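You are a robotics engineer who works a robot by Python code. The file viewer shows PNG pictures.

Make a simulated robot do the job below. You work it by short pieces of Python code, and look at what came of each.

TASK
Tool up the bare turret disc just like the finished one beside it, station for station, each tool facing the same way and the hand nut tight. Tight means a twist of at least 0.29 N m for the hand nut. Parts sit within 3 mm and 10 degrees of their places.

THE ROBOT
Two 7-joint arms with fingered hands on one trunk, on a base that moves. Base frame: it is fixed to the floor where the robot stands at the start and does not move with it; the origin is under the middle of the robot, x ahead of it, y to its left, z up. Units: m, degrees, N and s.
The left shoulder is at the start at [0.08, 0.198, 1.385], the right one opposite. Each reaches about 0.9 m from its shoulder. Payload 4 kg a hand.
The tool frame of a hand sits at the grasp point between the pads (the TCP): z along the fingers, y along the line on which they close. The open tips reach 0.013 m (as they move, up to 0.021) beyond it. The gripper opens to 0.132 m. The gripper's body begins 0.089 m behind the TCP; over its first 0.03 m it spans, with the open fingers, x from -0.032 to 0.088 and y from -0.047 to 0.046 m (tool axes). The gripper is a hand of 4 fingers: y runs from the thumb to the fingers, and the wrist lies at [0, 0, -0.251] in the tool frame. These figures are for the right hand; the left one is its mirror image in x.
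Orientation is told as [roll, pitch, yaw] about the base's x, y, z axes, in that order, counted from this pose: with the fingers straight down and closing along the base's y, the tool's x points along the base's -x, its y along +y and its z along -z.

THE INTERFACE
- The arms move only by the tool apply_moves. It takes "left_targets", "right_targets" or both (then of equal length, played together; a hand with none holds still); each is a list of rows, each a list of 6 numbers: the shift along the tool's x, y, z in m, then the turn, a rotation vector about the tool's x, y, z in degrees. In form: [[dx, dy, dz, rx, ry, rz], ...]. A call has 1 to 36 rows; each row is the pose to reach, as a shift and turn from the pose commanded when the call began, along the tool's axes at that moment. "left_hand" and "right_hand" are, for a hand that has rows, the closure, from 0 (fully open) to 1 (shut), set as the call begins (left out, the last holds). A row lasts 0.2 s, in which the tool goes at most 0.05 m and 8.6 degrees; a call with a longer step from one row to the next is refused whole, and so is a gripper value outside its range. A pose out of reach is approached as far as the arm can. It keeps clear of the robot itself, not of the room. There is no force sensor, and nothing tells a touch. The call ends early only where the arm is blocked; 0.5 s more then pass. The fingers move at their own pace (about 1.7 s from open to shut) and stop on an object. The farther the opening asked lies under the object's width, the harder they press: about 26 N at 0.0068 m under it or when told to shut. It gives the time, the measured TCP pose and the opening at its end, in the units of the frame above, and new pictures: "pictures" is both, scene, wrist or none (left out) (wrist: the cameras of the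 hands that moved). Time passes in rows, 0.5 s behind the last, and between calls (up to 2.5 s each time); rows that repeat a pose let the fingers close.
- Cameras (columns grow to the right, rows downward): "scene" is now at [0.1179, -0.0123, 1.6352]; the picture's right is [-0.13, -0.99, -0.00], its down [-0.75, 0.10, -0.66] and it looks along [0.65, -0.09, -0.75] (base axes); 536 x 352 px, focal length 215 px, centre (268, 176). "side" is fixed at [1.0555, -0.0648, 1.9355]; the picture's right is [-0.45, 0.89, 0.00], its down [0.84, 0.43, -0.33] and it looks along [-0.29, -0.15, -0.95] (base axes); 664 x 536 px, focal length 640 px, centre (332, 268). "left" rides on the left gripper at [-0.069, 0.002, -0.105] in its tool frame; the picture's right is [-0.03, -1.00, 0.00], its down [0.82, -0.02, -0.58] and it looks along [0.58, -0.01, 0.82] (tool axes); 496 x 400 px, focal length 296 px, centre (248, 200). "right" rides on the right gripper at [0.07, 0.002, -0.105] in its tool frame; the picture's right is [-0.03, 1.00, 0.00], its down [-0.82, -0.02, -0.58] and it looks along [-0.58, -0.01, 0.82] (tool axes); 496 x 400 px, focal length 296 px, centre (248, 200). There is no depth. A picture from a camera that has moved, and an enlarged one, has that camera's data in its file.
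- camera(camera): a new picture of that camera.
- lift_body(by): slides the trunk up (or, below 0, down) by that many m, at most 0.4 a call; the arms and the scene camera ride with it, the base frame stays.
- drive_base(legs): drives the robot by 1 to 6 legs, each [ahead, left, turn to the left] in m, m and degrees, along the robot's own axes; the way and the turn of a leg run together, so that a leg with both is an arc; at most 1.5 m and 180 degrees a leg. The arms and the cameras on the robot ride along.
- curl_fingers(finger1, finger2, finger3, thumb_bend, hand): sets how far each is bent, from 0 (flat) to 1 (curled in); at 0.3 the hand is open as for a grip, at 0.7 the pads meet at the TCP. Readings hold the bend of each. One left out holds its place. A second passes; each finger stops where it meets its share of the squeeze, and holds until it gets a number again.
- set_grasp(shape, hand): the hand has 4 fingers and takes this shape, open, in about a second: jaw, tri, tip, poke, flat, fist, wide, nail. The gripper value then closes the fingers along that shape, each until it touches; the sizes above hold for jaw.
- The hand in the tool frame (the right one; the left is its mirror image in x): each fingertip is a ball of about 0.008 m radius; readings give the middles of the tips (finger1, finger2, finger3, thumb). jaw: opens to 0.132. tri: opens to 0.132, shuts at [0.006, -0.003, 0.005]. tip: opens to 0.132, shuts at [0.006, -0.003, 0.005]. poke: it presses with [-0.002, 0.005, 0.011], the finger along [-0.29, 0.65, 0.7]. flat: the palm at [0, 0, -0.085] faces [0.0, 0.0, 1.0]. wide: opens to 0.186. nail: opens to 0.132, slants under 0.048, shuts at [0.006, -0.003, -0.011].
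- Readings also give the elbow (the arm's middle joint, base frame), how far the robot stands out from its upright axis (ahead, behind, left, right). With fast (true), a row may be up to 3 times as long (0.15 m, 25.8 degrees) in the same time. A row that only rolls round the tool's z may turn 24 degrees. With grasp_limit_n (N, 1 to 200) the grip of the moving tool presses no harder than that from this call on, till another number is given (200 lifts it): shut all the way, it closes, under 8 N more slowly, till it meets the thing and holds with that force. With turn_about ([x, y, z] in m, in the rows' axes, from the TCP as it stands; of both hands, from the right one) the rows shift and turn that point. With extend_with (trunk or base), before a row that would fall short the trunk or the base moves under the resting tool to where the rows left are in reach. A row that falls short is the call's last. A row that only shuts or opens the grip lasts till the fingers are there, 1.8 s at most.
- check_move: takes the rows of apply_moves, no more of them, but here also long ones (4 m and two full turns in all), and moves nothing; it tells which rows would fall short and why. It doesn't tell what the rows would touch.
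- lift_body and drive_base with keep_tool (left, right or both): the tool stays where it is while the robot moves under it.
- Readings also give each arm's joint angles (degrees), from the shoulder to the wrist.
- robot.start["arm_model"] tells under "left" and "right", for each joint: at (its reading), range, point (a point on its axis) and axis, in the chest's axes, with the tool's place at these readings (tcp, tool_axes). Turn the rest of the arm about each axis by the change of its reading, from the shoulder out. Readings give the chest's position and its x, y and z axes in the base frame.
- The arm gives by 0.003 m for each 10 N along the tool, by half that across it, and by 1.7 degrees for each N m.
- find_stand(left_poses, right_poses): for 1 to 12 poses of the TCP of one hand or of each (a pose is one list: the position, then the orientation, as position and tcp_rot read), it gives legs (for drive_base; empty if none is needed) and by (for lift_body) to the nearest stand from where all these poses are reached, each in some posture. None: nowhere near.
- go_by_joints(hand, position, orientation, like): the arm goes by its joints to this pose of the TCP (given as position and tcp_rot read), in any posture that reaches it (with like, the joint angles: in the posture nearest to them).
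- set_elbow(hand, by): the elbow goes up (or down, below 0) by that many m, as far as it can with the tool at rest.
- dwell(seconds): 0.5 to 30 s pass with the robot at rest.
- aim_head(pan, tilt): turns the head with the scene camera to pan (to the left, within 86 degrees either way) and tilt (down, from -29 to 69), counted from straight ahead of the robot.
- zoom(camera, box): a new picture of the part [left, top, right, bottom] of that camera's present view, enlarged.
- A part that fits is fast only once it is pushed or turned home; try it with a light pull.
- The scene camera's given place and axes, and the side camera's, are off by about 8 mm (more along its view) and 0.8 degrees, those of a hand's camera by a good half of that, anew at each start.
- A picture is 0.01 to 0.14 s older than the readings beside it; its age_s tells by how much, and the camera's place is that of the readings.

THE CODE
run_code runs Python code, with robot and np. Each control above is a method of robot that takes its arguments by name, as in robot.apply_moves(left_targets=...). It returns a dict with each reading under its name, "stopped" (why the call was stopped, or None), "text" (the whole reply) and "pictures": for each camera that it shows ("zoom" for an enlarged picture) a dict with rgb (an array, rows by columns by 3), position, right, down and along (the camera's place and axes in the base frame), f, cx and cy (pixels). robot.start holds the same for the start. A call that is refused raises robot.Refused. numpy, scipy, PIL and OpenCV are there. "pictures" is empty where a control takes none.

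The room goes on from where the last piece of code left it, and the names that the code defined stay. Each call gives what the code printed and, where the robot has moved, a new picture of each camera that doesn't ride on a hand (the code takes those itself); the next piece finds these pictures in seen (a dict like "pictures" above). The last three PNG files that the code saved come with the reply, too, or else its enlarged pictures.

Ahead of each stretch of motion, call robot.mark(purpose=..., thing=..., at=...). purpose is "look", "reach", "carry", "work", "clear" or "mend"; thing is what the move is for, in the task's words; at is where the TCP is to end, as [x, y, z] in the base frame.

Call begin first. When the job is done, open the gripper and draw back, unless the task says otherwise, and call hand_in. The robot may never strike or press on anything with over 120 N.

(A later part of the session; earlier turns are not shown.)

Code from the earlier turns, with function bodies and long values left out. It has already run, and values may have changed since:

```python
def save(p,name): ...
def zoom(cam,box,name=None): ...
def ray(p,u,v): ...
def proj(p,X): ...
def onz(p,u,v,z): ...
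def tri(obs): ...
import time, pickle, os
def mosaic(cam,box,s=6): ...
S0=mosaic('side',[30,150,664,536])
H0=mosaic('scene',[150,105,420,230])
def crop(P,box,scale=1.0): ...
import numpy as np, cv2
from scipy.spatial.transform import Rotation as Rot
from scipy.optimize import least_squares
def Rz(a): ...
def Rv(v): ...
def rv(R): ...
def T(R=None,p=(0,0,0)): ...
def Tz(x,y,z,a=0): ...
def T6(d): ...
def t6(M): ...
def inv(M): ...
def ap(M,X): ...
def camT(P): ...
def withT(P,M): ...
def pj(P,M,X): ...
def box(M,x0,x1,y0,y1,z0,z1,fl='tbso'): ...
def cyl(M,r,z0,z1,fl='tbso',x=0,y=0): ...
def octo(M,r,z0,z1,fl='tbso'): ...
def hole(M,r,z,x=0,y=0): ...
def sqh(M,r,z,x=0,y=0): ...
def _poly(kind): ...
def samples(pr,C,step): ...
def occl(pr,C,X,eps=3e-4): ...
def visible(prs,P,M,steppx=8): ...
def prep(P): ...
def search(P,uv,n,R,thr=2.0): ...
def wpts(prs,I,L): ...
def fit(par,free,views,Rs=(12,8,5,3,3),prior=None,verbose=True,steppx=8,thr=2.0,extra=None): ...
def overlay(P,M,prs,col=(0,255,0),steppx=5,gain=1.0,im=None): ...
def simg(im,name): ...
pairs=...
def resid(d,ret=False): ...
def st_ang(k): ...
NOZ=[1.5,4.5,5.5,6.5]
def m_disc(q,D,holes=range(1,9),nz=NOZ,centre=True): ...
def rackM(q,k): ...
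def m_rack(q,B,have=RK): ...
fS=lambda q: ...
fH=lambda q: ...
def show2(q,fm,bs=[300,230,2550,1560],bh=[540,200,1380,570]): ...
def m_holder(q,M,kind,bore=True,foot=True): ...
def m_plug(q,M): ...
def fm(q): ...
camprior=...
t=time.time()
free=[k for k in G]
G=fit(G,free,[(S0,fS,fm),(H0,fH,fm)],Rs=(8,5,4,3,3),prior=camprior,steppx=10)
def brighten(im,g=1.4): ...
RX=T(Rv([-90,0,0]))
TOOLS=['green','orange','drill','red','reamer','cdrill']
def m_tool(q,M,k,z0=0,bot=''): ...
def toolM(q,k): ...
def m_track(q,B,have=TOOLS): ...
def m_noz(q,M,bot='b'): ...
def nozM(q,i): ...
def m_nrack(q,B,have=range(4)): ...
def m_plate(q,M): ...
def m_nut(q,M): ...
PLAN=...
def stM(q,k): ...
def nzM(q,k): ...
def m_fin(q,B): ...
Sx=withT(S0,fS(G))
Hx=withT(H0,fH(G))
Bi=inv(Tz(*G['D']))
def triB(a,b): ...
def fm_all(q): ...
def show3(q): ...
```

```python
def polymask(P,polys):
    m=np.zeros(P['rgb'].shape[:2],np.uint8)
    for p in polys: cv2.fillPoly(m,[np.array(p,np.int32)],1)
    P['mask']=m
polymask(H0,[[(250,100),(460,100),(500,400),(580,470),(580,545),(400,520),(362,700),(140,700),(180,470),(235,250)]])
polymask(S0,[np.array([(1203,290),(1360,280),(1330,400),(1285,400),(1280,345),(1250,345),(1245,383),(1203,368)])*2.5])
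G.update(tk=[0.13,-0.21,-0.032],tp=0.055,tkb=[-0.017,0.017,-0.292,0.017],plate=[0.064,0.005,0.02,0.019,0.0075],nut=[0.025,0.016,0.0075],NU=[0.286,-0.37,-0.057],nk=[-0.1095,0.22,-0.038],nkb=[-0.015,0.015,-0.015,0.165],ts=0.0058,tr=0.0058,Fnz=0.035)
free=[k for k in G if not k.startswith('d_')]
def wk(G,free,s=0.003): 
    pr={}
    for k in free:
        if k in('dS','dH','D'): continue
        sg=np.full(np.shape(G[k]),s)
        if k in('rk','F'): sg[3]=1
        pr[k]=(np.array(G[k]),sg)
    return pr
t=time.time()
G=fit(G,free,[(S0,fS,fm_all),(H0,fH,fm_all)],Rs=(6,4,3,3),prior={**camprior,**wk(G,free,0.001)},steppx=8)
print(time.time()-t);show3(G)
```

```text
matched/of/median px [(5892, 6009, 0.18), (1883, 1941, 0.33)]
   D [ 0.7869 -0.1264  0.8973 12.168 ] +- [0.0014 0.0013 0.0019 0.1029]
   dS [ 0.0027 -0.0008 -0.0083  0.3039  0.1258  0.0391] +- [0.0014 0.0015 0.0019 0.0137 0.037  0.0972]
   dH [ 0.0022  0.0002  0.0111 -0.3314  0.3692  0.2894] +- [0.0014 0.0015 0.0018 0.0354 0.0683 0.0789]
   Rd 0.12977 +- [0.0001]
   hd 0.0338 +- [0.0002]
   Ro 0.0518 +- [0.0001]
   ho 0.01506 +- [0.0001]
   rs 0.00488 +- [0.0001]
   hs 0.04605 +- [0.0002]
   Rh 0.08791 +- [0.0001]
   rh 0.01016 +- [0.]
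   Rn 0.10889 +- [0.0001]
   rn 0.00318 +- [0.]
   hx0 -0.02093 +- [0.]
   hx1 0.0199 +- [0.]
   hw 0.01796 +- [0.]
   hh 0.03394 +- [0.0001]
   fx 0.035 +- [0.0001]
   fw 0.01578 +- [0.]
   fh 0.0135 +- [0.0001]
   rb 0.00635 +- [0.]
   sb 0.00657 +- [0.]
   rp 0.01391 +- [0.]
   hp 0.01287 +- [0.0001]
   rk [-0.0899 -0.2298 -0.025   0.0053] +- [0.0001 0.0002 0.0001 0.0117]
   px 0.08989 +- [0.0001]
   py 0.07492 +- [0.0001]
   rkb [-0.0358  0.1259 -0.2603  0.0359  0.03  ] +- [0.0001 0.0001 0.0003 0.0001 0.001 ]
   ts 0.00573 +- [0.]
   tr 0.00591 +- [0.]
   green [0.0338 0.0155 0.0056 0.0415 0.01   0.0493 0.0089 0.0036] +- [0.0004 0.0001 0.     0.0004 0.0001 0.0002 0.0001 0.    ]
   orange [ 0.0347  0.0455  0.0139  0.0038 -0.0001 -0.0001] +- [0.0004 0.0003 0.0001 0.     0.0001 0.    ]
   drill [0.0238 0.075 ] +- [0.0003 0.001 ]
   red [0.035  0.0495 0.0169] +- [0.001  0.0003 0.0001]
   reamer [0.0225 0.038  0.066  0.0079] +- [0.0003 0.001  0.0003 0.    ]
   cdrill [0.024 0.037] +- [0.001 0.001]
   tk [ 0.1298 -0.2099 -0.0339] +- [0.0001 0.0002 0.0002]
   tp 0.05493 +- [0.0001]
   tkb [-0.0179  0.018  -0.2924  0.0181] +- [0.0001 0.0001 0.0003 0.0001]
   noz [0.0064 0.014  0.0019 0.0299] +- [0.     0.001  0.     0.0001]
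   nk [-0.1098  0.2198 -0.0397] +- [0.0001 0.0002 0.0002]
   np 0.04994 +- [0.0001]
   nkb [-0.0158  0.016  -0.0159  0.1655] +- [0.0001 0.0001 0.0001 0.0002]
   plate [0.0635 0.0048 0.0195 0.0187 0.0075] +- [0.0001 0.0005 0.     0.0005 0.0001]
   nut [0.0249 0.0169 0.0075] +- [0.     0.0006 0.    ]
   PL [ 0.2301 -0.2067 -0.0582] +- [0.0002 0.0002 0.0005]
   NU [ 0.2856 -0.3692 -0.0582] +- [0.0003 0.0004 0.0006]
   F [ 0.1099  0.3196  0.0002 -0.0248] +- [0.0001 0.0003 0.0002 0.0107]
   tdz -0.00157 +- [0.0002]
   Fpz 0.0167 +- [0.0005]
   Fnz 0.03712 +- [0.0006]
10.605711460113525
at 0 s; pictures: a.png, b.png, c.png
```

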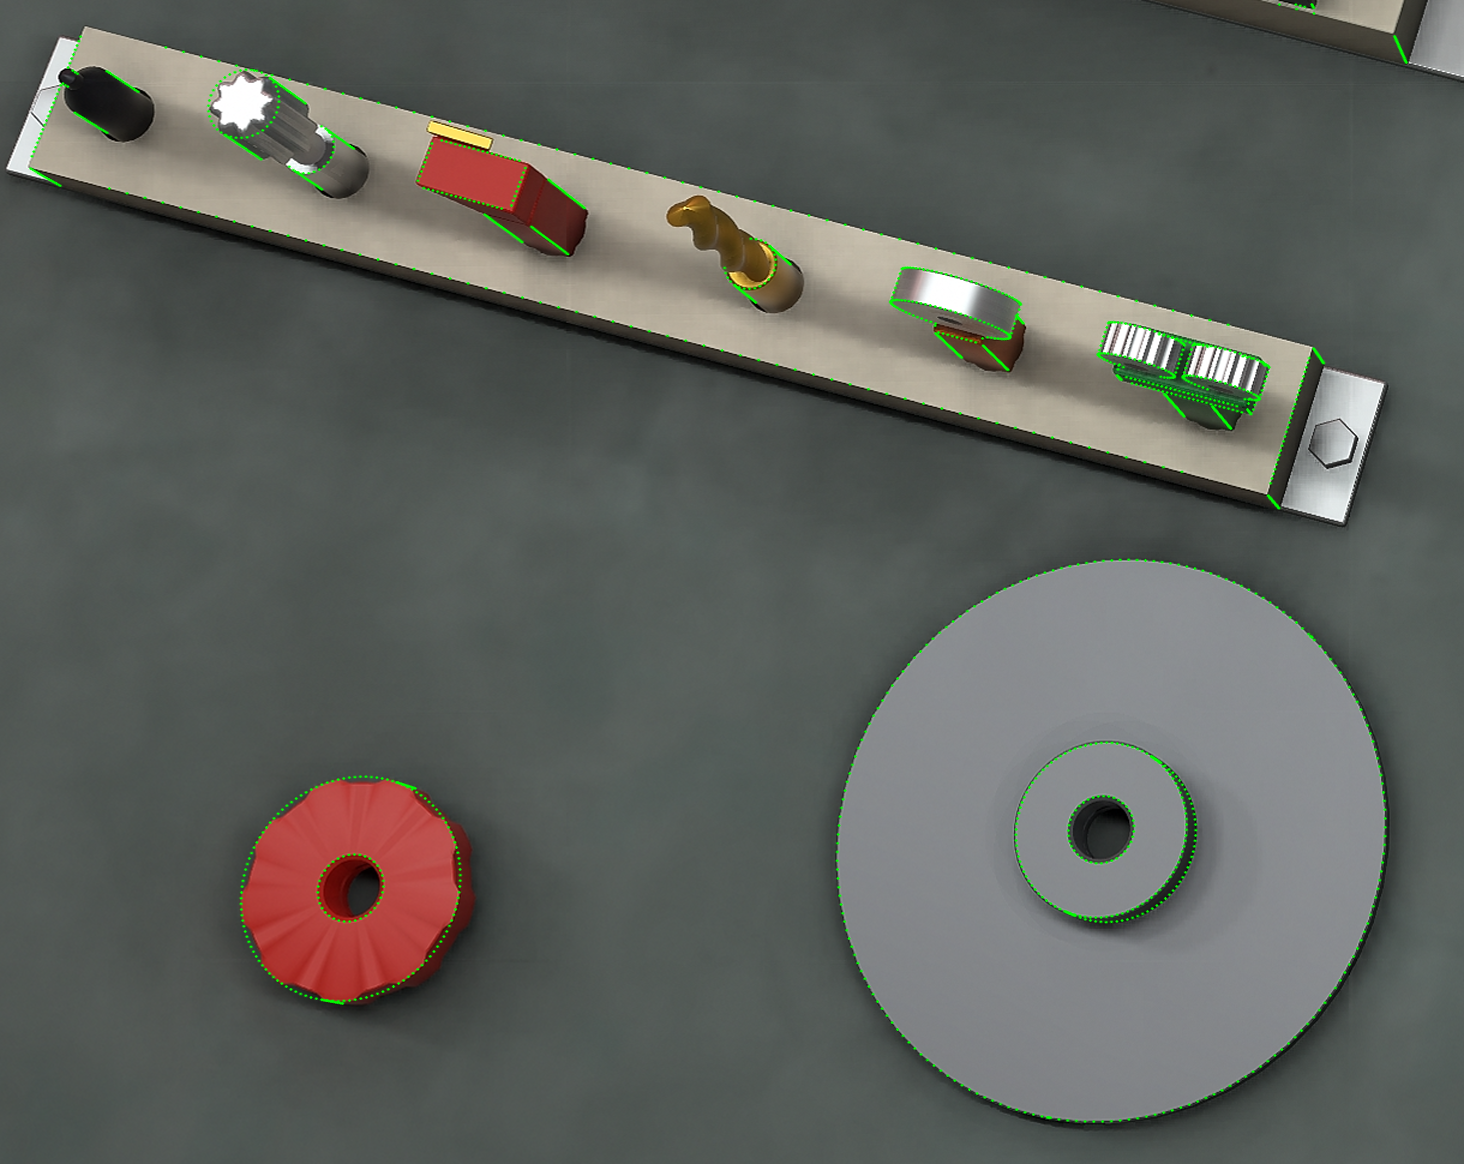

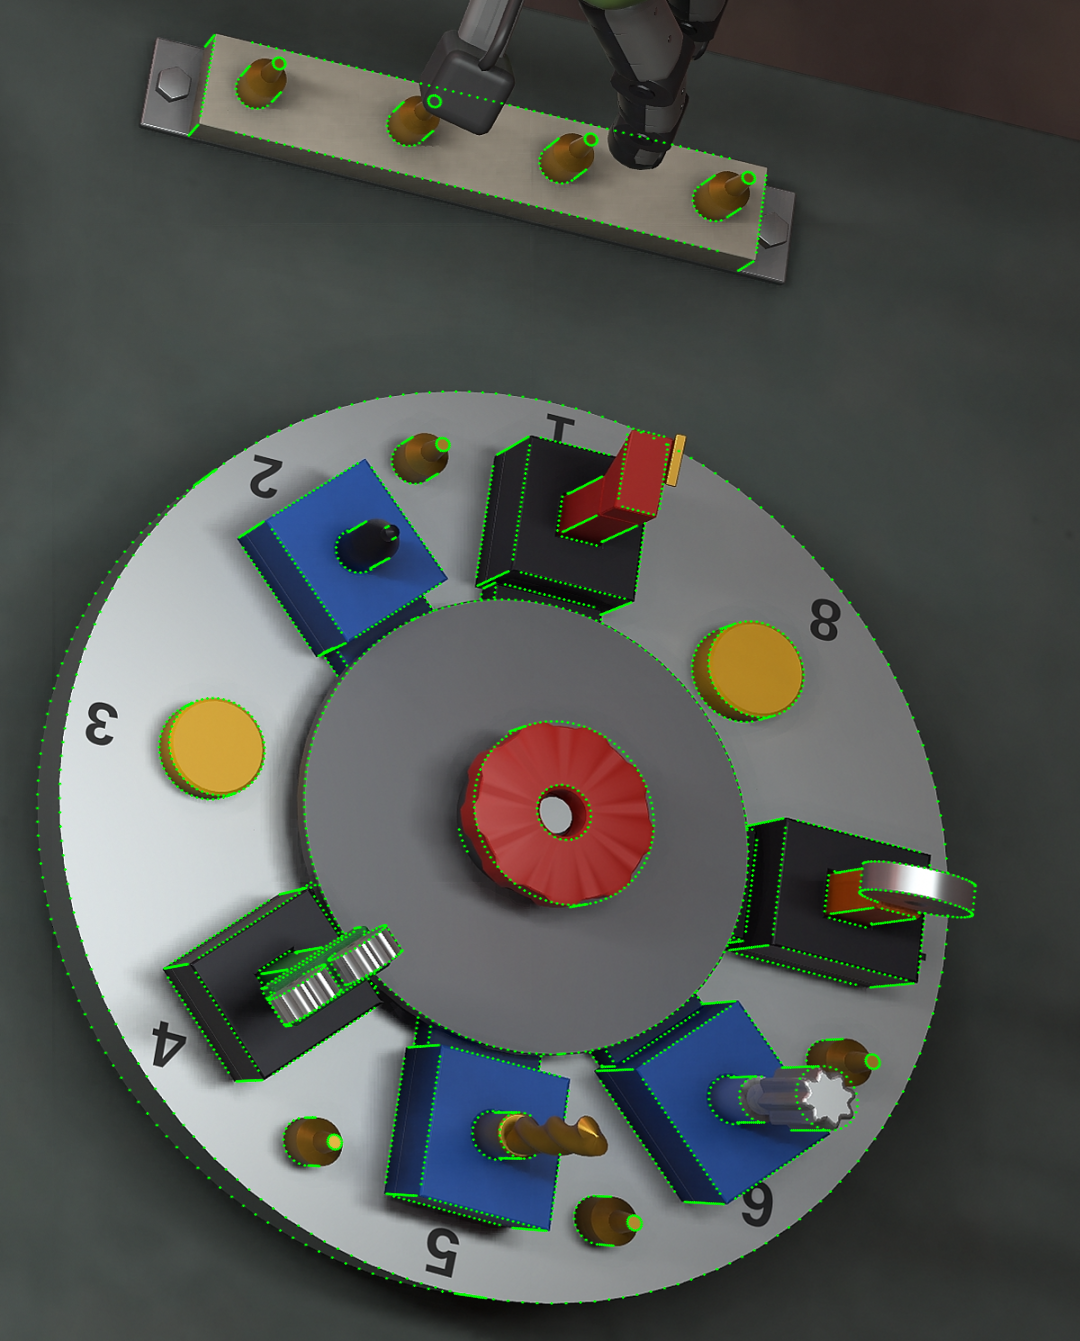

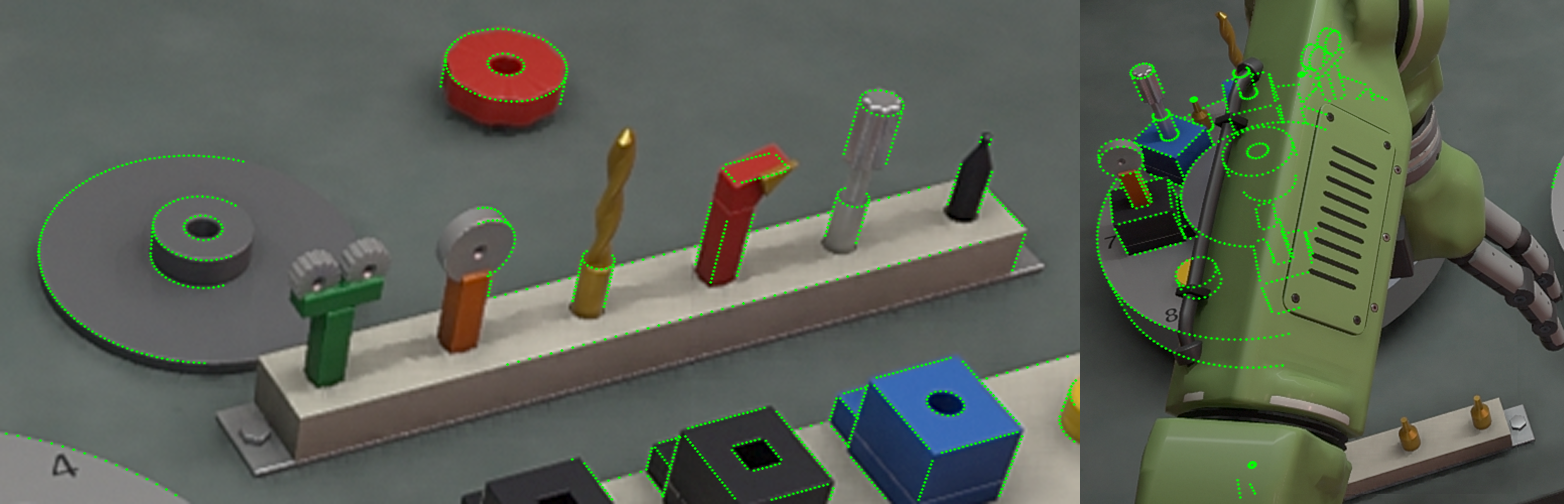

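```python
def crop(P,box,scale=1.0):
    l,t,r,b=[int(round(x)) for x in box]
    Q={k:v for k,v in P.items() if k not in('rgb','g','mask')}
    def cr(im,interp):
        Hh,Ww=im.shape[:2];pad=np.zeros((b-t,r-l)+im.shape[2:],np.uint8)
        l2,t2,r2,b2=max(l,0),max(t,0),min(r,Ww),min(b,Hh)
        if r2>l2 and b2>t2: pad[t2-t:b2-t,l2-l:r2-l]=im[t2:b2,l2:r2]
        return cv2.resize(pad,None,fx=scale,fy=scale,interpolation=interp) if scale!=1 else pad
    Q['rgb']=cr(P['rgb'],cv2.INTER_CUBIC if scale>1 else cv2.INTER_AREA)
    if P.get('mask') is not None: Q['mask']=cr(P['mask'],cv2.INTER_NEAREST)
    Q['f']=P['f']*scale;Q['cx']=(P['cx']-l)*scale;Q['cy']=(P['cy']-t)*scale
    return Q
pickle.dump(G,open('G.pkl','wb'))
U0=mosaic('scene',[60,130,480,352],3);simg(brighten(U0['rgb'],1.9),'a.png')
R0=mosaic('right',[0,0,496,400],2);simg(brighten(R0['rgb'],1.6),'b.png')
L0=mosaic('left',[0,0,496,400],3);simg(brighten(L0['rgb'],1.6),'c.png')
```

```text
at 0 s; pictures: a.png, b.png, c.png
```

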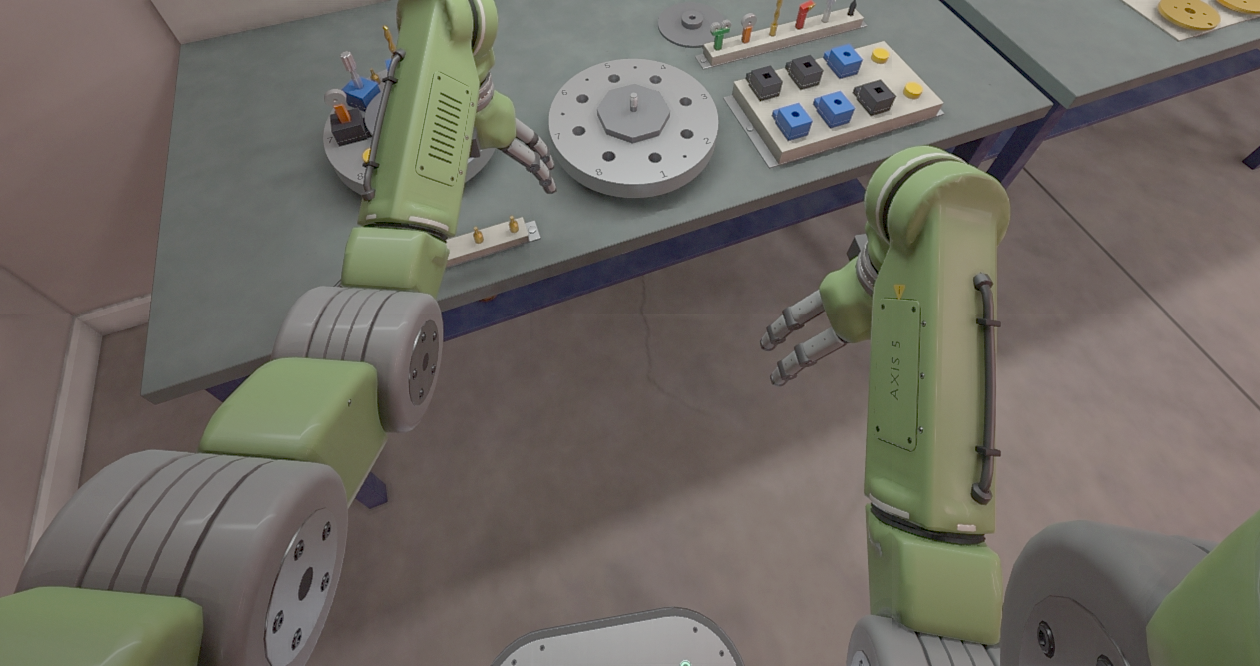

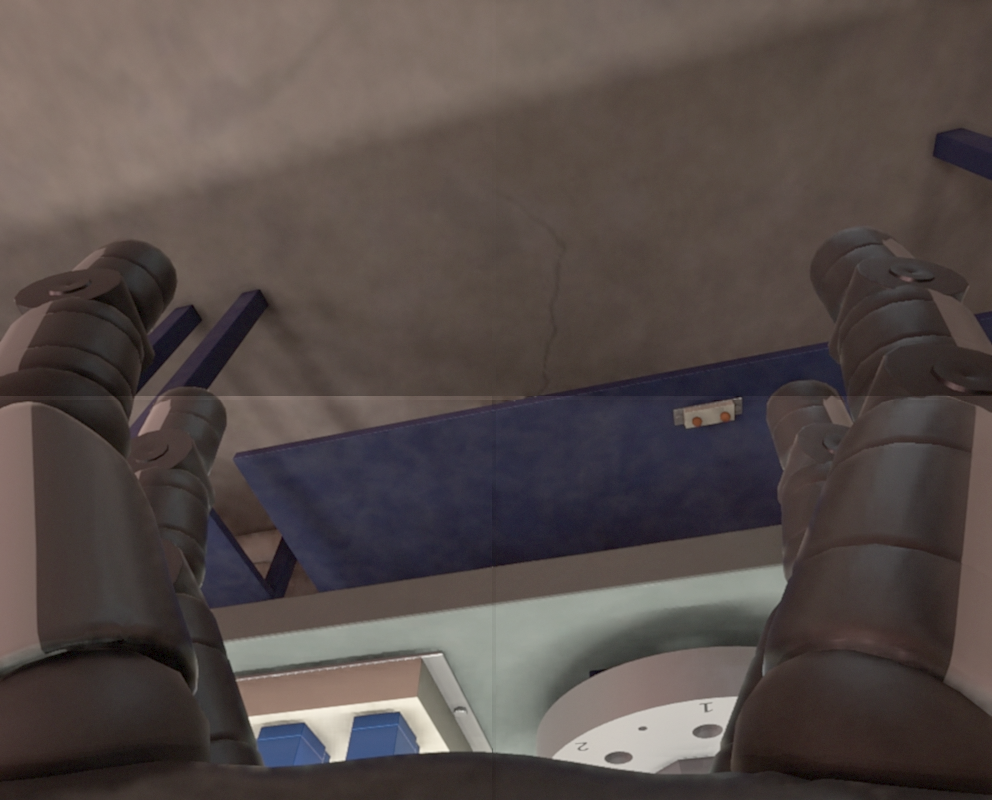

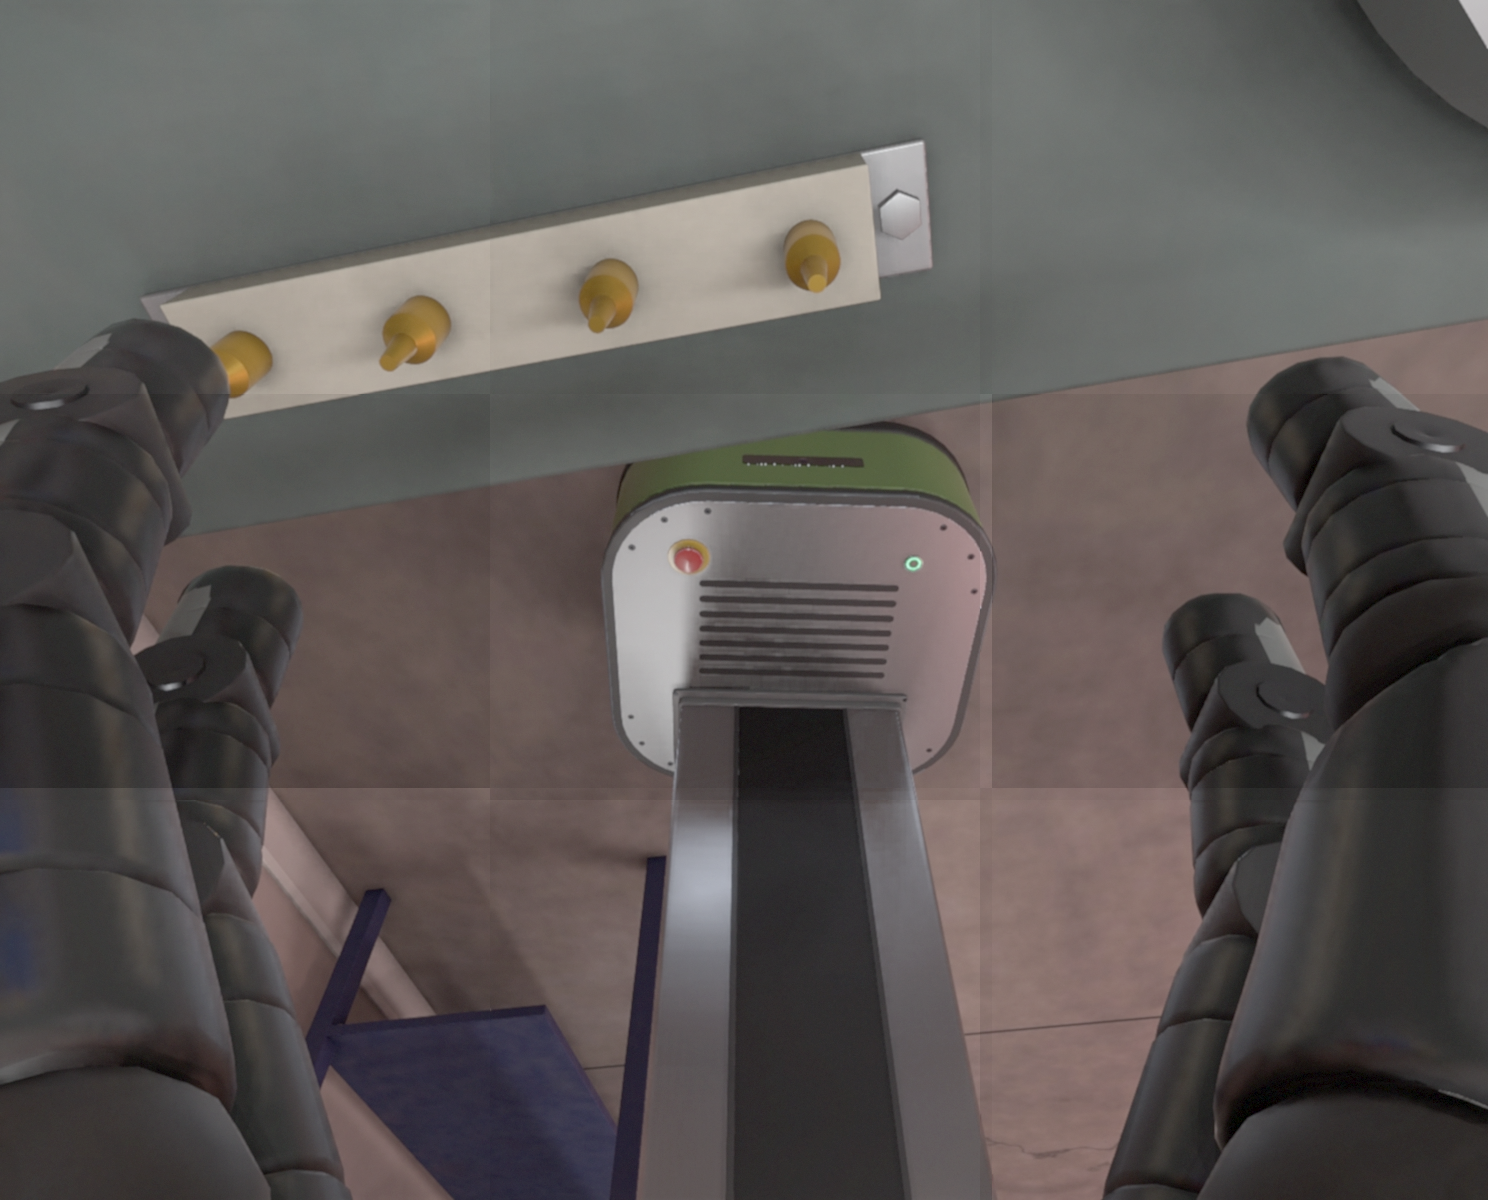

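```python
p=zoom('right',[315,175,398,241],'shelf')
B=Tz(*G['D']);Bi=inv(B)
Ux=withT(U0,fH(G))
for z in (0.15,0.2,0.25,0.3,0.35):
    print(z,ap(Bi,onz(R0,236,457,z)),ap(Bi,onz(R0,820,348,z)),ap(Bi,onz(Ux,450,335,z)),ap(Bi,onz(Ux,850,202,z)))
Sx=withT(S0,fS(G))
for z in (0.25,0.3,0.35): print('base front',z,onz(L0,800,490,z),onz(Sx,1060*2.5,190*2.5,z))
AM=robot.start['arm_model']
def fk(h,qd,allp=False):
    m=AM[h];M=np.eye(4);pts=[]
    for a,p,d in zip(m['axis'],m['point'],np.array(qd)-np.array(m['at'])):
        a=np.array(a)/np.linalg.norm(a);p=np.array(p);pts.append(ap(M,p))
        R=Rv(a*d);M=M@T(R,p-R@p)
    U,_,V=np.linalg.svd(np.array(m['tool_axes']).T)
    M=M@T(U@V,m['tcp'])
    return (M,np.array(pts)) if allp else M
RD=np.diag([-1.,1,-1])
def pose(p,yaw): return T(Rz(yaw)@RD,p)
def ik(h,Mc,q0,wj=1e-4):
    m=AM[h];rg=np.array(m['range']);q0=np.clip(q0,rg[:,0]+.1,rg[:,1]-.1)
    def f(q):
        M=fk(h,q);return np.r_[(M[:3,3]-Mc[:3,3])*1000,rv(Mc[:3,:3].T@M[:3,:3])*3,(q-q0)*0.003]
    r=least_squares(f,q0,bounds=(rg[:,0],rg[:,1]),max_nfev=60)
    return r.x,np.linalg.norm(r.fun[:6])
for h in ('right','left'):
  print(h)
  for dz in (-0.47,-0.40,-0.33,-0.26):
    row=[]
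    for d in (0.2,0.28,0.36,0.44,0.52,0.58,0.62):
        sh=np.array(AM[h]['point'][1])
        q0=np.array([0,0,40,70,115,145,-10 if h=='right' else -120.])
        q,e=ik(h,pose([sh[0]+d,sh[1],dz],0),q0)
        row.append('%4.0f,%4.0f,%4.0f|%4.1f'%(q[4],q[5],q[6],e))
    print(dz,'  '.join(row))
```

```text
0.15 [ 0.1403 -0.7644 -0.7473] [ 0.1527  0.4003 -0.7473] [ 0.1272  0.4109 -0.7473] [ 0.1266 -0.7039 -0.7473]
0.2 [ 0.1054 -0.7262 -0.6973] [ 0.1171  0.3765 -0.6973] [ 0.1018  0.4054 -0.6973] [ 0.1012 -0.6717 -0.6973]
0.25 [ 0.0704 -0.688  -0.6473] [ 0.0815  0.3528 -0.6473] [ 0.0763  0.3999 -0.6473] [ 0.0758 -0.6395 -0.6473]
0.3 [ 0.0355 -0.6498 -0.5973] [ 0.0458  0.3291 -0.5973] [ 0.0509  0.3944 -0.5973] [ 0.0503 -0.6072 -0.5973]
0.35 [ 0.0005 -0.6116 -0.5473] [ 0.0102  0.3053 -0.5473] [ 0.0255  0.3888 -0.5473] [ 0.0249 -0.575  -0.5473]
base front 0.25 [0.2509 0.0118 0.25  ] [ 0.239  -0.0209  0.25  ]
base front 0.3 [0.2776 0.0159 0.3   ] [ 0.2632 -0.0221  0.3   ]
base front 0.35 [0.3043 0.02   0.35  ] [ 0.2873 -0.0233  0.35  ]
right
-0.47  120, 148,  30| 0.0   116, 152,  26| 0.0   119, 149,  29| 0.0   125, 141,  35| 0.0   135, 127,  45| 0.0   144, 112,  53| 0.0   154,  90,  64| 6.2
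-0.4  106, 164,  16| 0.0   106, 164,  16| 0.0   106, 164,  16| 0.0   107, 163,  17| 0.0   121, 147,  31| 0.0   133, 130,  43| 0.0   143, 113,  53| 0.0
-0.33  106, 164,  16|20.3   106, 164,  16| 5.5   106, 164,  16| 0.0   106, 164,  16| 0.0   106, 164,  16| 0.0   121, 147,  31| 0.0   133, 130,  43| 0.0
-0.26  106, 164,  16|56.4   106, 164,  16|39.3   106, 164,  16|36.5   106, 164,  16| 5.7   106, 164,  16| 0.0   106, 164,  16| 0.0   123, 144,  33| 0.0
left
-0.47  125, 141,-145| 0.0   123, 144,-147| 0.0   124, 143,-146| 0.0   128, 137,-142| 0.0   136, 126,-134| 0.0   144, 111,-126| 0.0   153,  90,-117| 6.3
-0.4  114, 155,-156| 0.0   113, 156,-157| 0.0   114, 155,-156| 0.0   117, 151,-153| 0.0   125, 142,-145| 0.0   134, 128,-136| 0.0   143, 112,-127| 0.0
-0.33  106, 164,-164|20.4   106, 164,-164| 5.6   108, 162,-162| 0.0   111, 158,-159| 0.0   115, 153,-155| 0.0   124, 142,-146| 0.0   134, 128,-136| 0.0
-0.26  106, 164,-164|56.5   106, 164,-164|39.4   106, 164,-164|36.6   106, 164,-164| 5.7   110, 159,-160| 0.0   116, 153,-154| 0.0   125, 141,-145| 0.0
at 0 s; pictures: shelf.png
```

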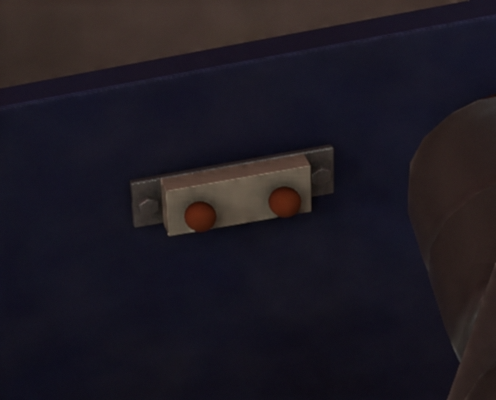

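```python
LOG=[]
def rd(r,h):
    return {k[len(h)+1:]:v for k,v in r.items() if k.startswith(h+'_')}
nz0=(B@nozM(G,0))[:3,3];print(nz0)
robot.mark(purpose='reach',thing='first coolant nozzle',at=[float(nz0[0]),float(nz0[1]),0.87])
r=robot.set_grasp(shape='tip',hand='left');LOG.append(r);print(r['text'])
r=robot.set_grasp(shape='tri',hand='right');LOG.append(r);print(r['text'])
a=robot.camera(camera='left')['pictures']['left'];b=robot.camera(camera='right')['pictures']['right']
simg(brighten(np.hstack([a['rgb'],b['rgb']]),1.6),'a.png')
p=zoom('scene',[205,150,275,200]);p2=zoom('scene',[300,200,380,270]);simg(brighten(np.hstack([p['rgb'],p2['rgb']])),'b.png')
```

```text
[0.6332 0.0653 0.8576]
time: 0.9
left_position: [0.6301, 0.0773, 0.9867]
left_tcp_rot: [0.0, 0.0, 0.1]
left_finger_gap: 0.1319
left_shape: tip
left_bend: [0.3, 0.3, 0.3, 0.3]
left_fingertips: [[-0.0174, 0.0744, 0.0056], [0.0186, 0.0739, 0.0043], [0.0179, -0.0735, 0.0049], [-0.0178, -0.0736, 0.0053]]
left_joint angles: [-12.2, 44.8, -0.3, 65.2, 124.9, 141.4, -132.8]
left_elbow: [0.3366, 0.1431, 1.1706]
right_position: [0.3624, -0.2828, 0.9878]
right_tcp_rot: [0.1, 0.2, -0.1]
right_finger_gap: 0.1318
right_shape: jaw
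right_bend: [0.3, 0.3, 0.3, 0.3]
right_fingertips: [[0.0178, 0.0742, 0.0049], [-0.017, 0.0738, 0.0042], [-0.0173, -0.0744, 0.0048], [0.0177, -0.0742, 0.005]]
right_joint angles: [17.0, -41.8, 72.2, 86.6, 109.6, 159.9, 2.6]
right_elbow: [0.0863, -0.1983, 1.1288]
trunk travel left (down, up): [-0.794, 0.046]
robot x, y, heading: [-0.0013, -0.0024, -0.1]
stands out: [0.725, 0.275, 0.278, 0.366]
chest position: [0.0024, -0.0002, 1.3844]
chest axes: [[1.0, 0.0, -0.0022], [0.0, 1.0, 0.0005], [0.0022, -0.0005, 1.0]]
head pan, tilt: [-7.7, 48.9]
time: 1.8
left_position: [0.6302, 0.0771, 0.9868]
left_tcp_rot: [0.0, 0.0, 0.1]
left_finger_gap: 0.1319
left_shape: tip
left_bend: [0.3, 0.3, 0.3, 0.3]
left_fingertips: [[-0.0174, 0.0744, 0.0056], [0.0186, 0.0739, 0.0043], [0.0179, -0.0735, 0.0049], [-0.0178, -0.0736, 0.0053]]
left_joint angles: [-12.3, 44.8, -0.4, 65.2, 125.0, 141.4, -132.8]
left_elbow: [0.3366, 0.1431, 1.1706]
right_position: [0.3625, -0.2828, 0.9877]
right_tcp_rot: [0.1, 0.2, -0.1]
right_finger_gap: 0.1318
right_shape: tri
right_bend: [0.3, 0.3, 0.3, 0.3]
right_fingertips: [[0.0178, 0.0742, 0.0049], [-0.017, 0.0738, 0.0042], [-0.0173, -0.0744, 0.0048], [0.0177, -0.0742, 0.005]]
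right_joint angles: [17.0, -41.8, 72.2, 86.6, 109.6, 159.9, 2.6]
right_elbow: [0.0863, -0.1983, 1.1288]
trunk travel left (down, up): [-0.794, 0.046]
robot x, y, heading: [-0.0013, -0.0024, -0.1]
stands out: [0.726, 0.275, 0.278, 0.366]
chest position: [0.0025, -0.0003, 1.3844]
chest axes: [[1.0, 0.0, -0.0023], [0.0, 1.0, 0.0005], [0.0023, -0.0005, 1.0]]
head pan, tilt: [-7.7, 48.9]
at 2 s; pictures: scene, side, a.png, b.png
```

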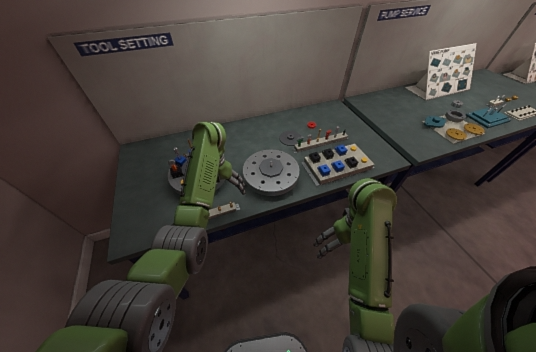

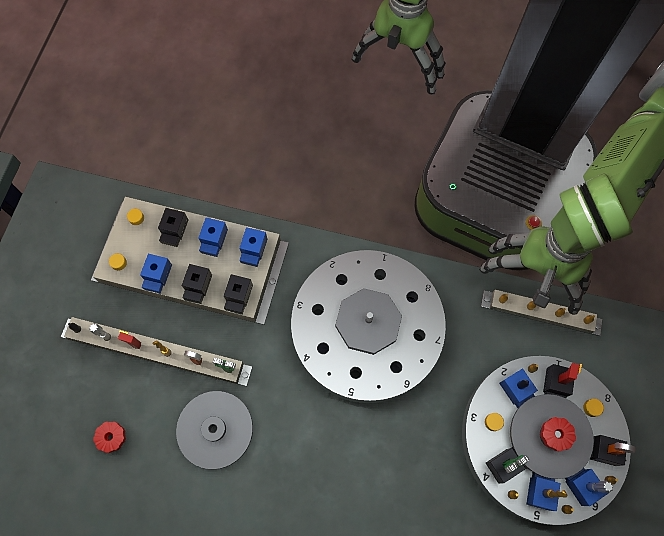

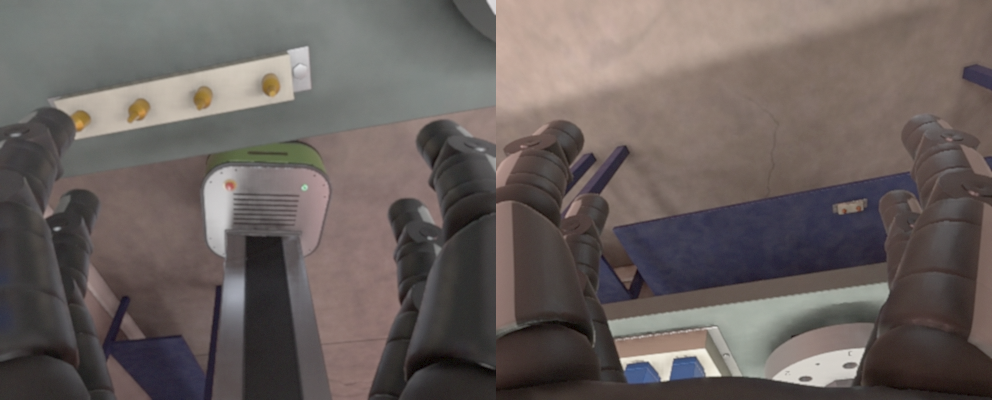

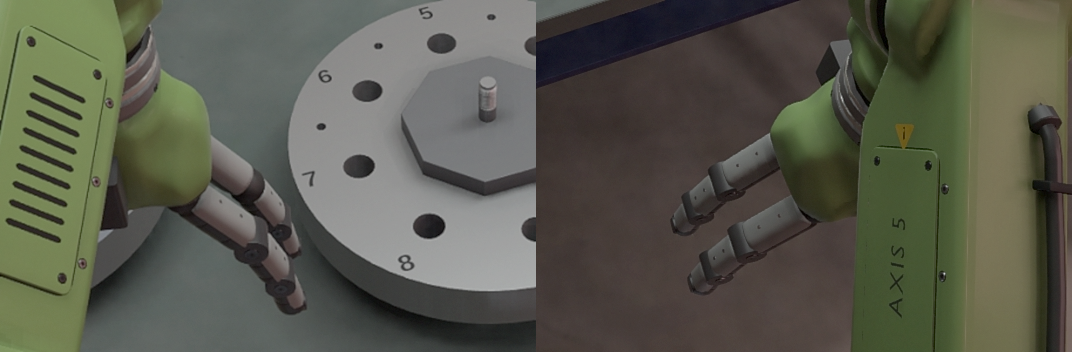

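```python
p=zoom('side',[340,0,460,100]);p2=zoom('side',[470,180,640,320]);simg(brighten(np.hstack([p['rgb'],p2['rgb']])),'b.png')
print(proj(withT(p,fS(G)),[[0.2914,-0.2804,1.0899],[0.4324,-0.28,1.09],[0.3624,-0.2824,0.9874]]))
print(proj(withT(p2,fS(G)),[[0.7002, 0.0807, 1.0911],[0.6302, 0.0771, 0.9868]]))
```

```text
[[440.7723 -29.912 ]
 [248.6189 308.9263]
 [307.2234 347.0492]]
[[264.6554 453.7863]
 [239.5224 376.6821]]
at 2 s; pictures: b.png
```

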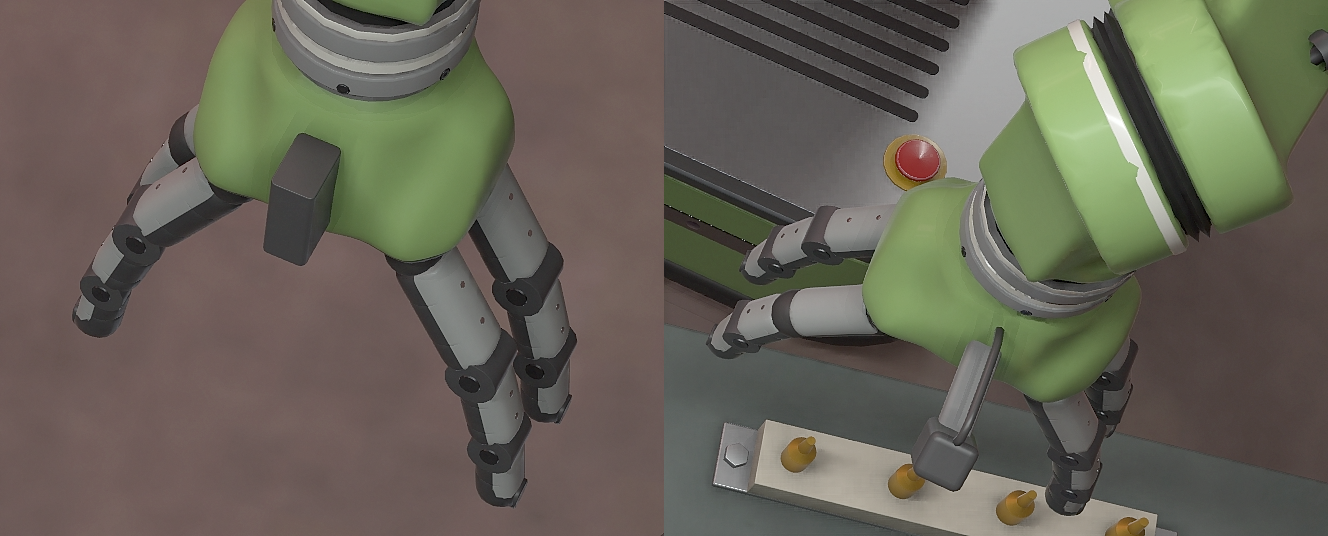

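```python
src2=r'''
def v2T(v): return T(Rv([v[3],v[4],0])@Rz(v[5])@RD,v[:3])
def T2v(M,yaw_near=0):
    R=M[:3,:3]@RD.T;z=R[:,2];ax=np.cross([0,0,1.],z);s=np.linalg.norm(ax)
    t=ax/s*np.degrees(np.arctan2(s,z[2])) if s>1e-9 else np.zeros(3)
    Ry=Rv(t).T@R;y=np.degrees(np.arctan2(Ry[1,0],Ry[0,0]));y+=360*np.round((yaw_near-y)/360)
    return np.r_[M[:3,3],t[:2],y]
def readT(r,h): return T(Rot.from_euler('xyz',r[h+'_tcp_rot'],degrees=True).as_matrix()@RD,r[h+'_position'])
def plan(v0,wps,w=40.):
    """wps: list of (vec6, speed m/s, corner radius). Returns the poses at 0.2 s steps."""
    P=[np.array(v0,float)]+[np.array(x[0],float) for x in wps];sp=[x[1] for x in wps];rad=[0]+[x[2] if len(x)>2 else 0 for x in wps];rad[-1]=0
    def ln(a,b): return max(np.linalg.norm((b-a)[:3]),1e-6)
    pts=[P[0]];vs=[];cur=P[0]
    for i in range(1,len(P)):
        f=min(rad[i]/ln(P[i-1],P[i]),0.5) if rad[i]>0 else 0
        a=P[i]+(P[i-1]-P[i])*f
        for t in np.linspace(0,1,41)[1:]: pts.append(cur+(a-cur)*t);vs.append(sp[i-1])
        cur=a
        if rad[i]>0:
            g=min(rad[i]/ln(P[i],P[i+1]),0.5);b=P[i]+(P[i+1]-P[i])*g
            for t in np.linspace(0,1,31)[1:]: pts.append((1-t)**2*a+2*t*(1-t)*P[i]+t*t*b);vs.append(sp[i-1]*(1-t)+sp[i]*t)
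            cur=b
    pts=np.array(pts);d=np.diff(pts,axis=0)
    dt=np.maximum(np.linalg.norm(d[:,:3],axis=1)/np.array(vs),np.linalg.norm(d[:,3:],axis=1)/w)+1e-7
    tau=np.r_[0,np.cumsum(dt)];Tt=tau[-1];ta=min(0.3,Tt);n=int(np.ceil((Tt+ta)/0.2-1e-6));tt=np.arange(1,n+1)/n*(Tt+ta)
    s=np.where(tt<ta,tt**2/(2*ta),np.where(tt>Tt,Tt-(Tt+ta-tt)**2/(2*ta),tt-ta/2))
    return np.stack([np.interp(s,tau,pts[:,k]) for k in range(6)],1)
E={};LAST={}
def rows_of(v0,vs): 
    Mi=inv(v2T(v0));return [[round(float(x),6) for x in t6(Mi@v2T(v))] for v in vs]
def brief(r,h):
    v=T2v(inv(BW)@readT(r,h),E[h][5])
    print('t=%.1f'%r['time'],h,'read(B)',np.round(v[:3]*1000,1),np.round(v[3:],2),'est',np.round(E[h][:3]*1000,1),np.round(E[h][3:],2),'gap',r[h+'_finger_gap'],'stopped',r['stopped'],'q',r[h+'_joint angles'],'chest z',r['chest position'][2])
def play(seqs,grips={},quiet=False,**kw):
    n=max(len(s) for s in seqs.values());seqs={h:np.vstack([s]+[s[-1:]]*(n-len(s))) for h,s in seqs.items()};i=0
    while i<n:
        j=min(n,i+36)
        for h,s in seqs.items():
            over=np.where(np.abs(s[i:j,5]-E[h][5])>176)[0]
            if len(over): j=min(j,i+over[0])
        a=dict(kw)
        for h,s in seqs.items():
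            a[h+'_targets']=rows_of(E[h],s[i:j])
            if i==0 and grips.get(h) is not None: a[h+'_hand']=float(grips[h])
        r=robot.apply_moves(**a);LOG.append(r);LAST['r']=r
        for h,s in seqs.items(): E[h]=s[j-1].copy()
        if r['stopped'] or 'short' in r['text']:
            print('!!!',r['text']);raise RuntimeError('stopped')
        i=j
    if not quiet:
        for h in seqs: brief(r,h)
    return r
def go(h,wps,grip=None,hold=0,w=40.,quiet=False,**kw):
    s=plan(E[h],wps,w) if wps else np.zeros((0,6))
    last=s[-1] if len(s) else E[h]
    s=np.vstack([s]+[last[None]]*hold)
    return play({h:s},{h:grip},quiet,**kw)
def V(x,y,z,yaw,tx=0,ty=0): return np.array([x,y,z,tx,ty,yaw],float)
def mark(purpose,thing,v): robot.mark(purpose=purpose,thing=thing,at=[round(float(x),4) for x in ap(BW,np.array(v[:3]))])
'''
open('mot.py','w').write(src2);exec(src2)
BW=Tz(*G['D'])
for h in ('left','right'): E[h]=T2v(inv(BW)@readT(LOG[-1],h))
print(E)
tg=V(-0.110,0.226,0.060,90)
print(robot.check_move(left_targets=rows_of(E['left'],plan(E['left'],[(tg,0.2)])))['text'])
mark('reach','first coolant nozzle',tg)
r=go('left',[(tg,0.2)],grip=0.78)
print(r['text'])
a=mosaic('left',[0,0,496,400],2);simg(brighten(a['rgb'],1.6),'a.png')
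p=zoom('scene',[190,150,280,220]);p2=zoom('side',[470,220,640,360]);simg(brighten(p['rgb']),'b.png');simg(brighten(p2['rgb']),'c.png')
```

```text
{'left': array([ -0.1103,   0.232 ,   0.0895,   0.    ,   0.    , -12.068 ]), 'right': array([ -0.4478,  -0.0634,   0.0904,   0.1402,   0.1742, -12.2682])}
every row is in reach
left fingertips at the last pose, as now bent (base frame): [[0.555, 0.075, 0.953], [0.562, 0.04, 0.953], [0.707, 0.071, 0.953], [0.699, 0.106, 0.953]]
t=5.9 left read(B) [-110.2  226.9   60.7] [-0.   -0.2  89.83] est [-110.  226.   60.] [ 0.  0. 90.] gap 0.0289 stopped None q [-12.9, 46.1, -5.1, 64.4, 130.8, 133.1, -24.2] chest z 1.3844
time: 5.9
left_position: [0.6313, 0.0722, 0.958]
left_tcp_rot: [-0.2, 0.0, 102.0]
left_finger_gap: 0.0289
left_shape: tip
left_bend: [0.62, 0.62, 0.62, 0.61]
left_fingertips: [[-0.0179, 0.0222, 0.0052], [0.0176, 0.0219, 0.0054], [0.0178, -0.0223, 0.0052], [-0.0178, -0.023, 0.0052]]
left_joint angles: [-12.9, 46.1, -5.1, 64.4, 130.8, 133.1, -24.2]
left_elbow: [0.3333, 0.1386, 1.167]
right_position: [0.3624, -0.2828, 0.9878]
right_tcp_rot: [0.1, 0.2, -0.1]
right_finger_gap: 0.1318
right_shape: tri
right_bend: [0.3, 0.3, 0.3, 0.3]
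right_fingertips: [[0.0178, 0.0742, 0.0049], [-0.017, 0.0738, 0.0042], [-0.0173, -0.0744, 0.0048], [0.0177, -0.0742, 0.005]]
right_joint angles: [17.0, -41.8, 72.2, 86.6, 109.6, 159.9, 2.6]
right_elbow: [0.0863, -0.1983, 1.1288]
left joints allow a turn about the tool's z of: [150.0, -190.0]
trunk travel left (down, up): [-0.794, 0.046]
robot x, y, heading: [-0.0013, -0.0024, -0.1]
stands out: [0.696, 0.275, 0.278, 0.366]
chest position: [0.0024, -0.0003, 1.3844]
chest axes: [[1.0, 0.0, -0.0022], [0.0, 1.0, 0.0005], [0.0022, -0.0005, 1.0]]
head pan, tilt: [-7.7, 48.9]
at 6 s; pictures: scene, side, a.png, b.png, c.png
```

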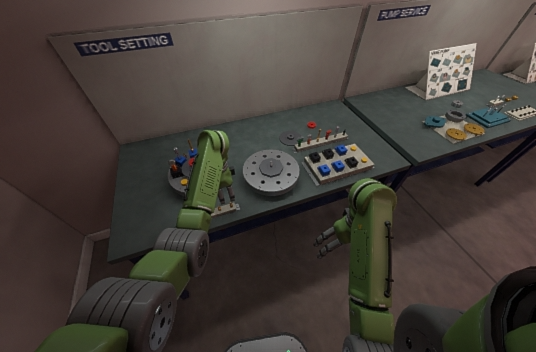

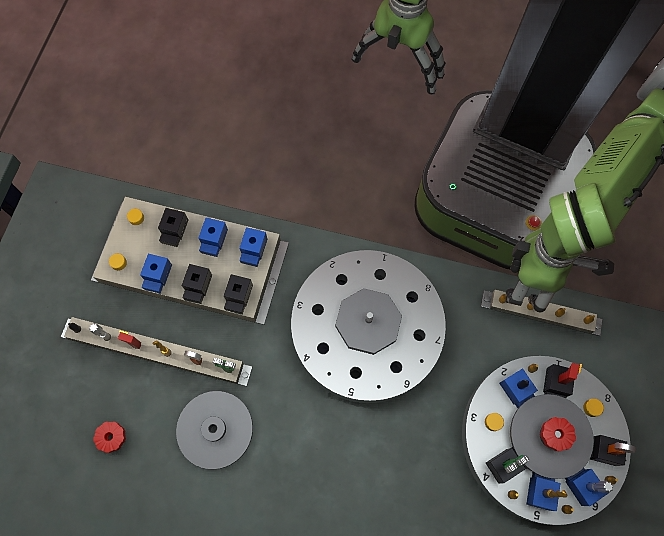

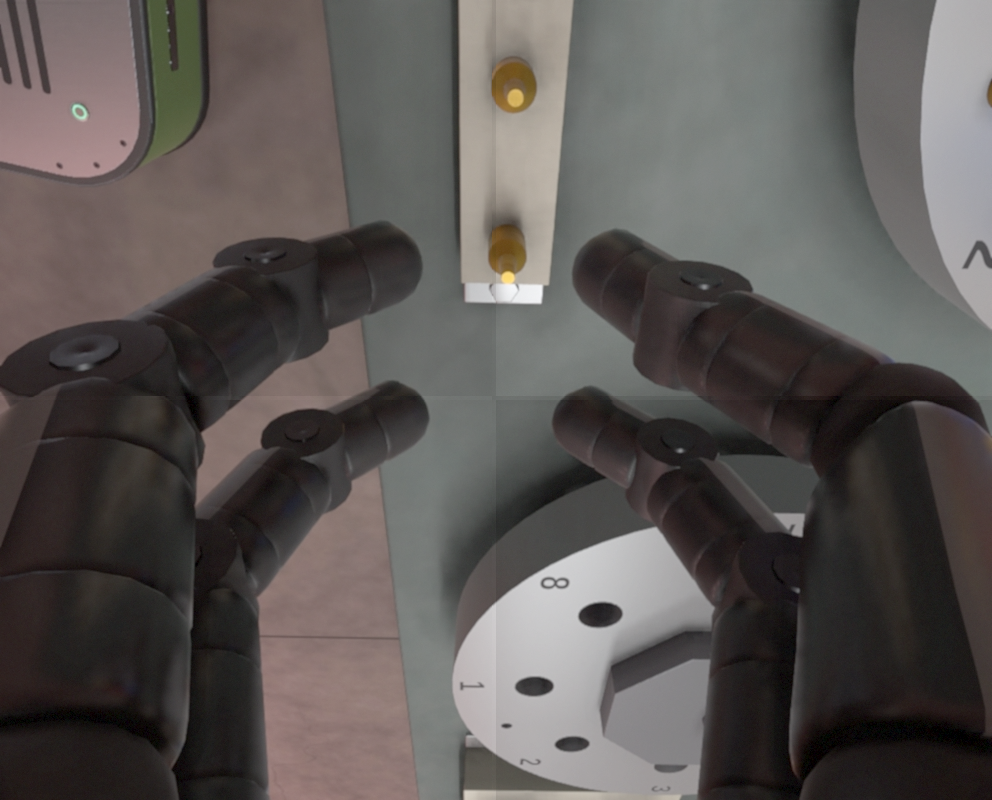

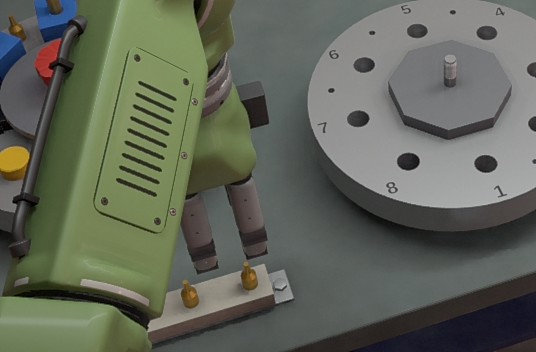

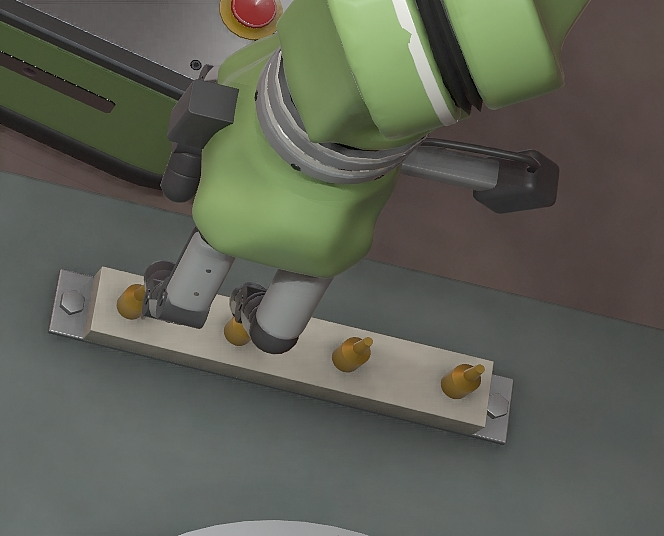

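```python
def nomX(h):
    s=-1 if h=='left' else 1
    r=LOG[-1];P=robot.camera(camera=h)['pictures'][h]
    return inv(readT(r,h))@camT(P)
XN={h:nomX(h) for h in ('left','right')}
for h in XN: print(h,XN[h])
print(inv(readT(robot.start,'left'))@camT(L0)); print(inv(readT(robot.start,'right'))@camT(R0))
# finger joints, from the picture
Pc=withT(a,XN['left'])
def onx(P,u,v,x):
    o,d=ray(P,u,v);return o+d*(x-o[0])/d[0]
for nm,u,v,x in [('tip',385,258,-.018),('tip',610,264,-.018),('tip',400,411,.018),('tip',583,416,.018),('dip',265,257,-.027),('dip',702,284,-.027),('dip',301,433,.009),('dip',678,445,.009),('pip',85,352,-.028),('pip',195,555,.008),('pip',790,568,.008)]:
    print(nm,onx(Pc,u,v,x))
L1=mosaic('left',[0,0,496,400],3);R1=LOG[-1]
simg(brighten(crop(L1,[400,250,1100,750],2)['rgb'],2.0),'a.png')
```

```text
left [[-0.0248  0.8164  0.5769 -0.0688]
 [-0.9997 -0.0216 -0.0123  0.0022]
 [ 0.0024 -0.5771  0.8167 -0.1056]
 [ 0.      0.      0.      1.    ]]
right [[-0.0239 -0.8159 -0.5777  0.0713]
 [ 0.9997 -0.0182 -0.0155  0.0021]
 [ 0.0021 -0.5779  0.8161 -0.1022]
 [ 0.      0.      0.      1.    ]]
[[-0.022   0.8164  0.5771 -0.0699]
 [-0.9998 -0.019  -0.0112  0.0036]
 [ 0.0018 -0.5772  0.8166 -0.1046]
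 [ 0.      0.      0.      1.    ]]
[[-0.0239 -0.8153 -0.5786  0.0714]
 [ 0.9997 -0.0189 -0.0145  0.0019]
 [ 0.0009 -0.5787  0.8155 -0.1023]
 [ 0.      0.      0.      1.    ]]
tip [-0.018   0.026   0.0202]
tip [-0.018  -0.0243  0.02  ]
tip [0.018  0.0239 0.0117]
tip [ 0.018  -0.0211  0.0113]
dip [-0.027   0.0433 -0.003 ]
dip [-0.027  -0.0343 -0.0102]
dip [ 0.009   0.0412 -0.0089]
dip [ 0.009  -0.0375 -0.0103]
pip [-0.028   0.0551 -0.0389]
pip [ 0.008   0.0491 -0.0421]
pip [ 0.008  -0.0475 -0.0425]
at 6 s; pictures: a.png
```

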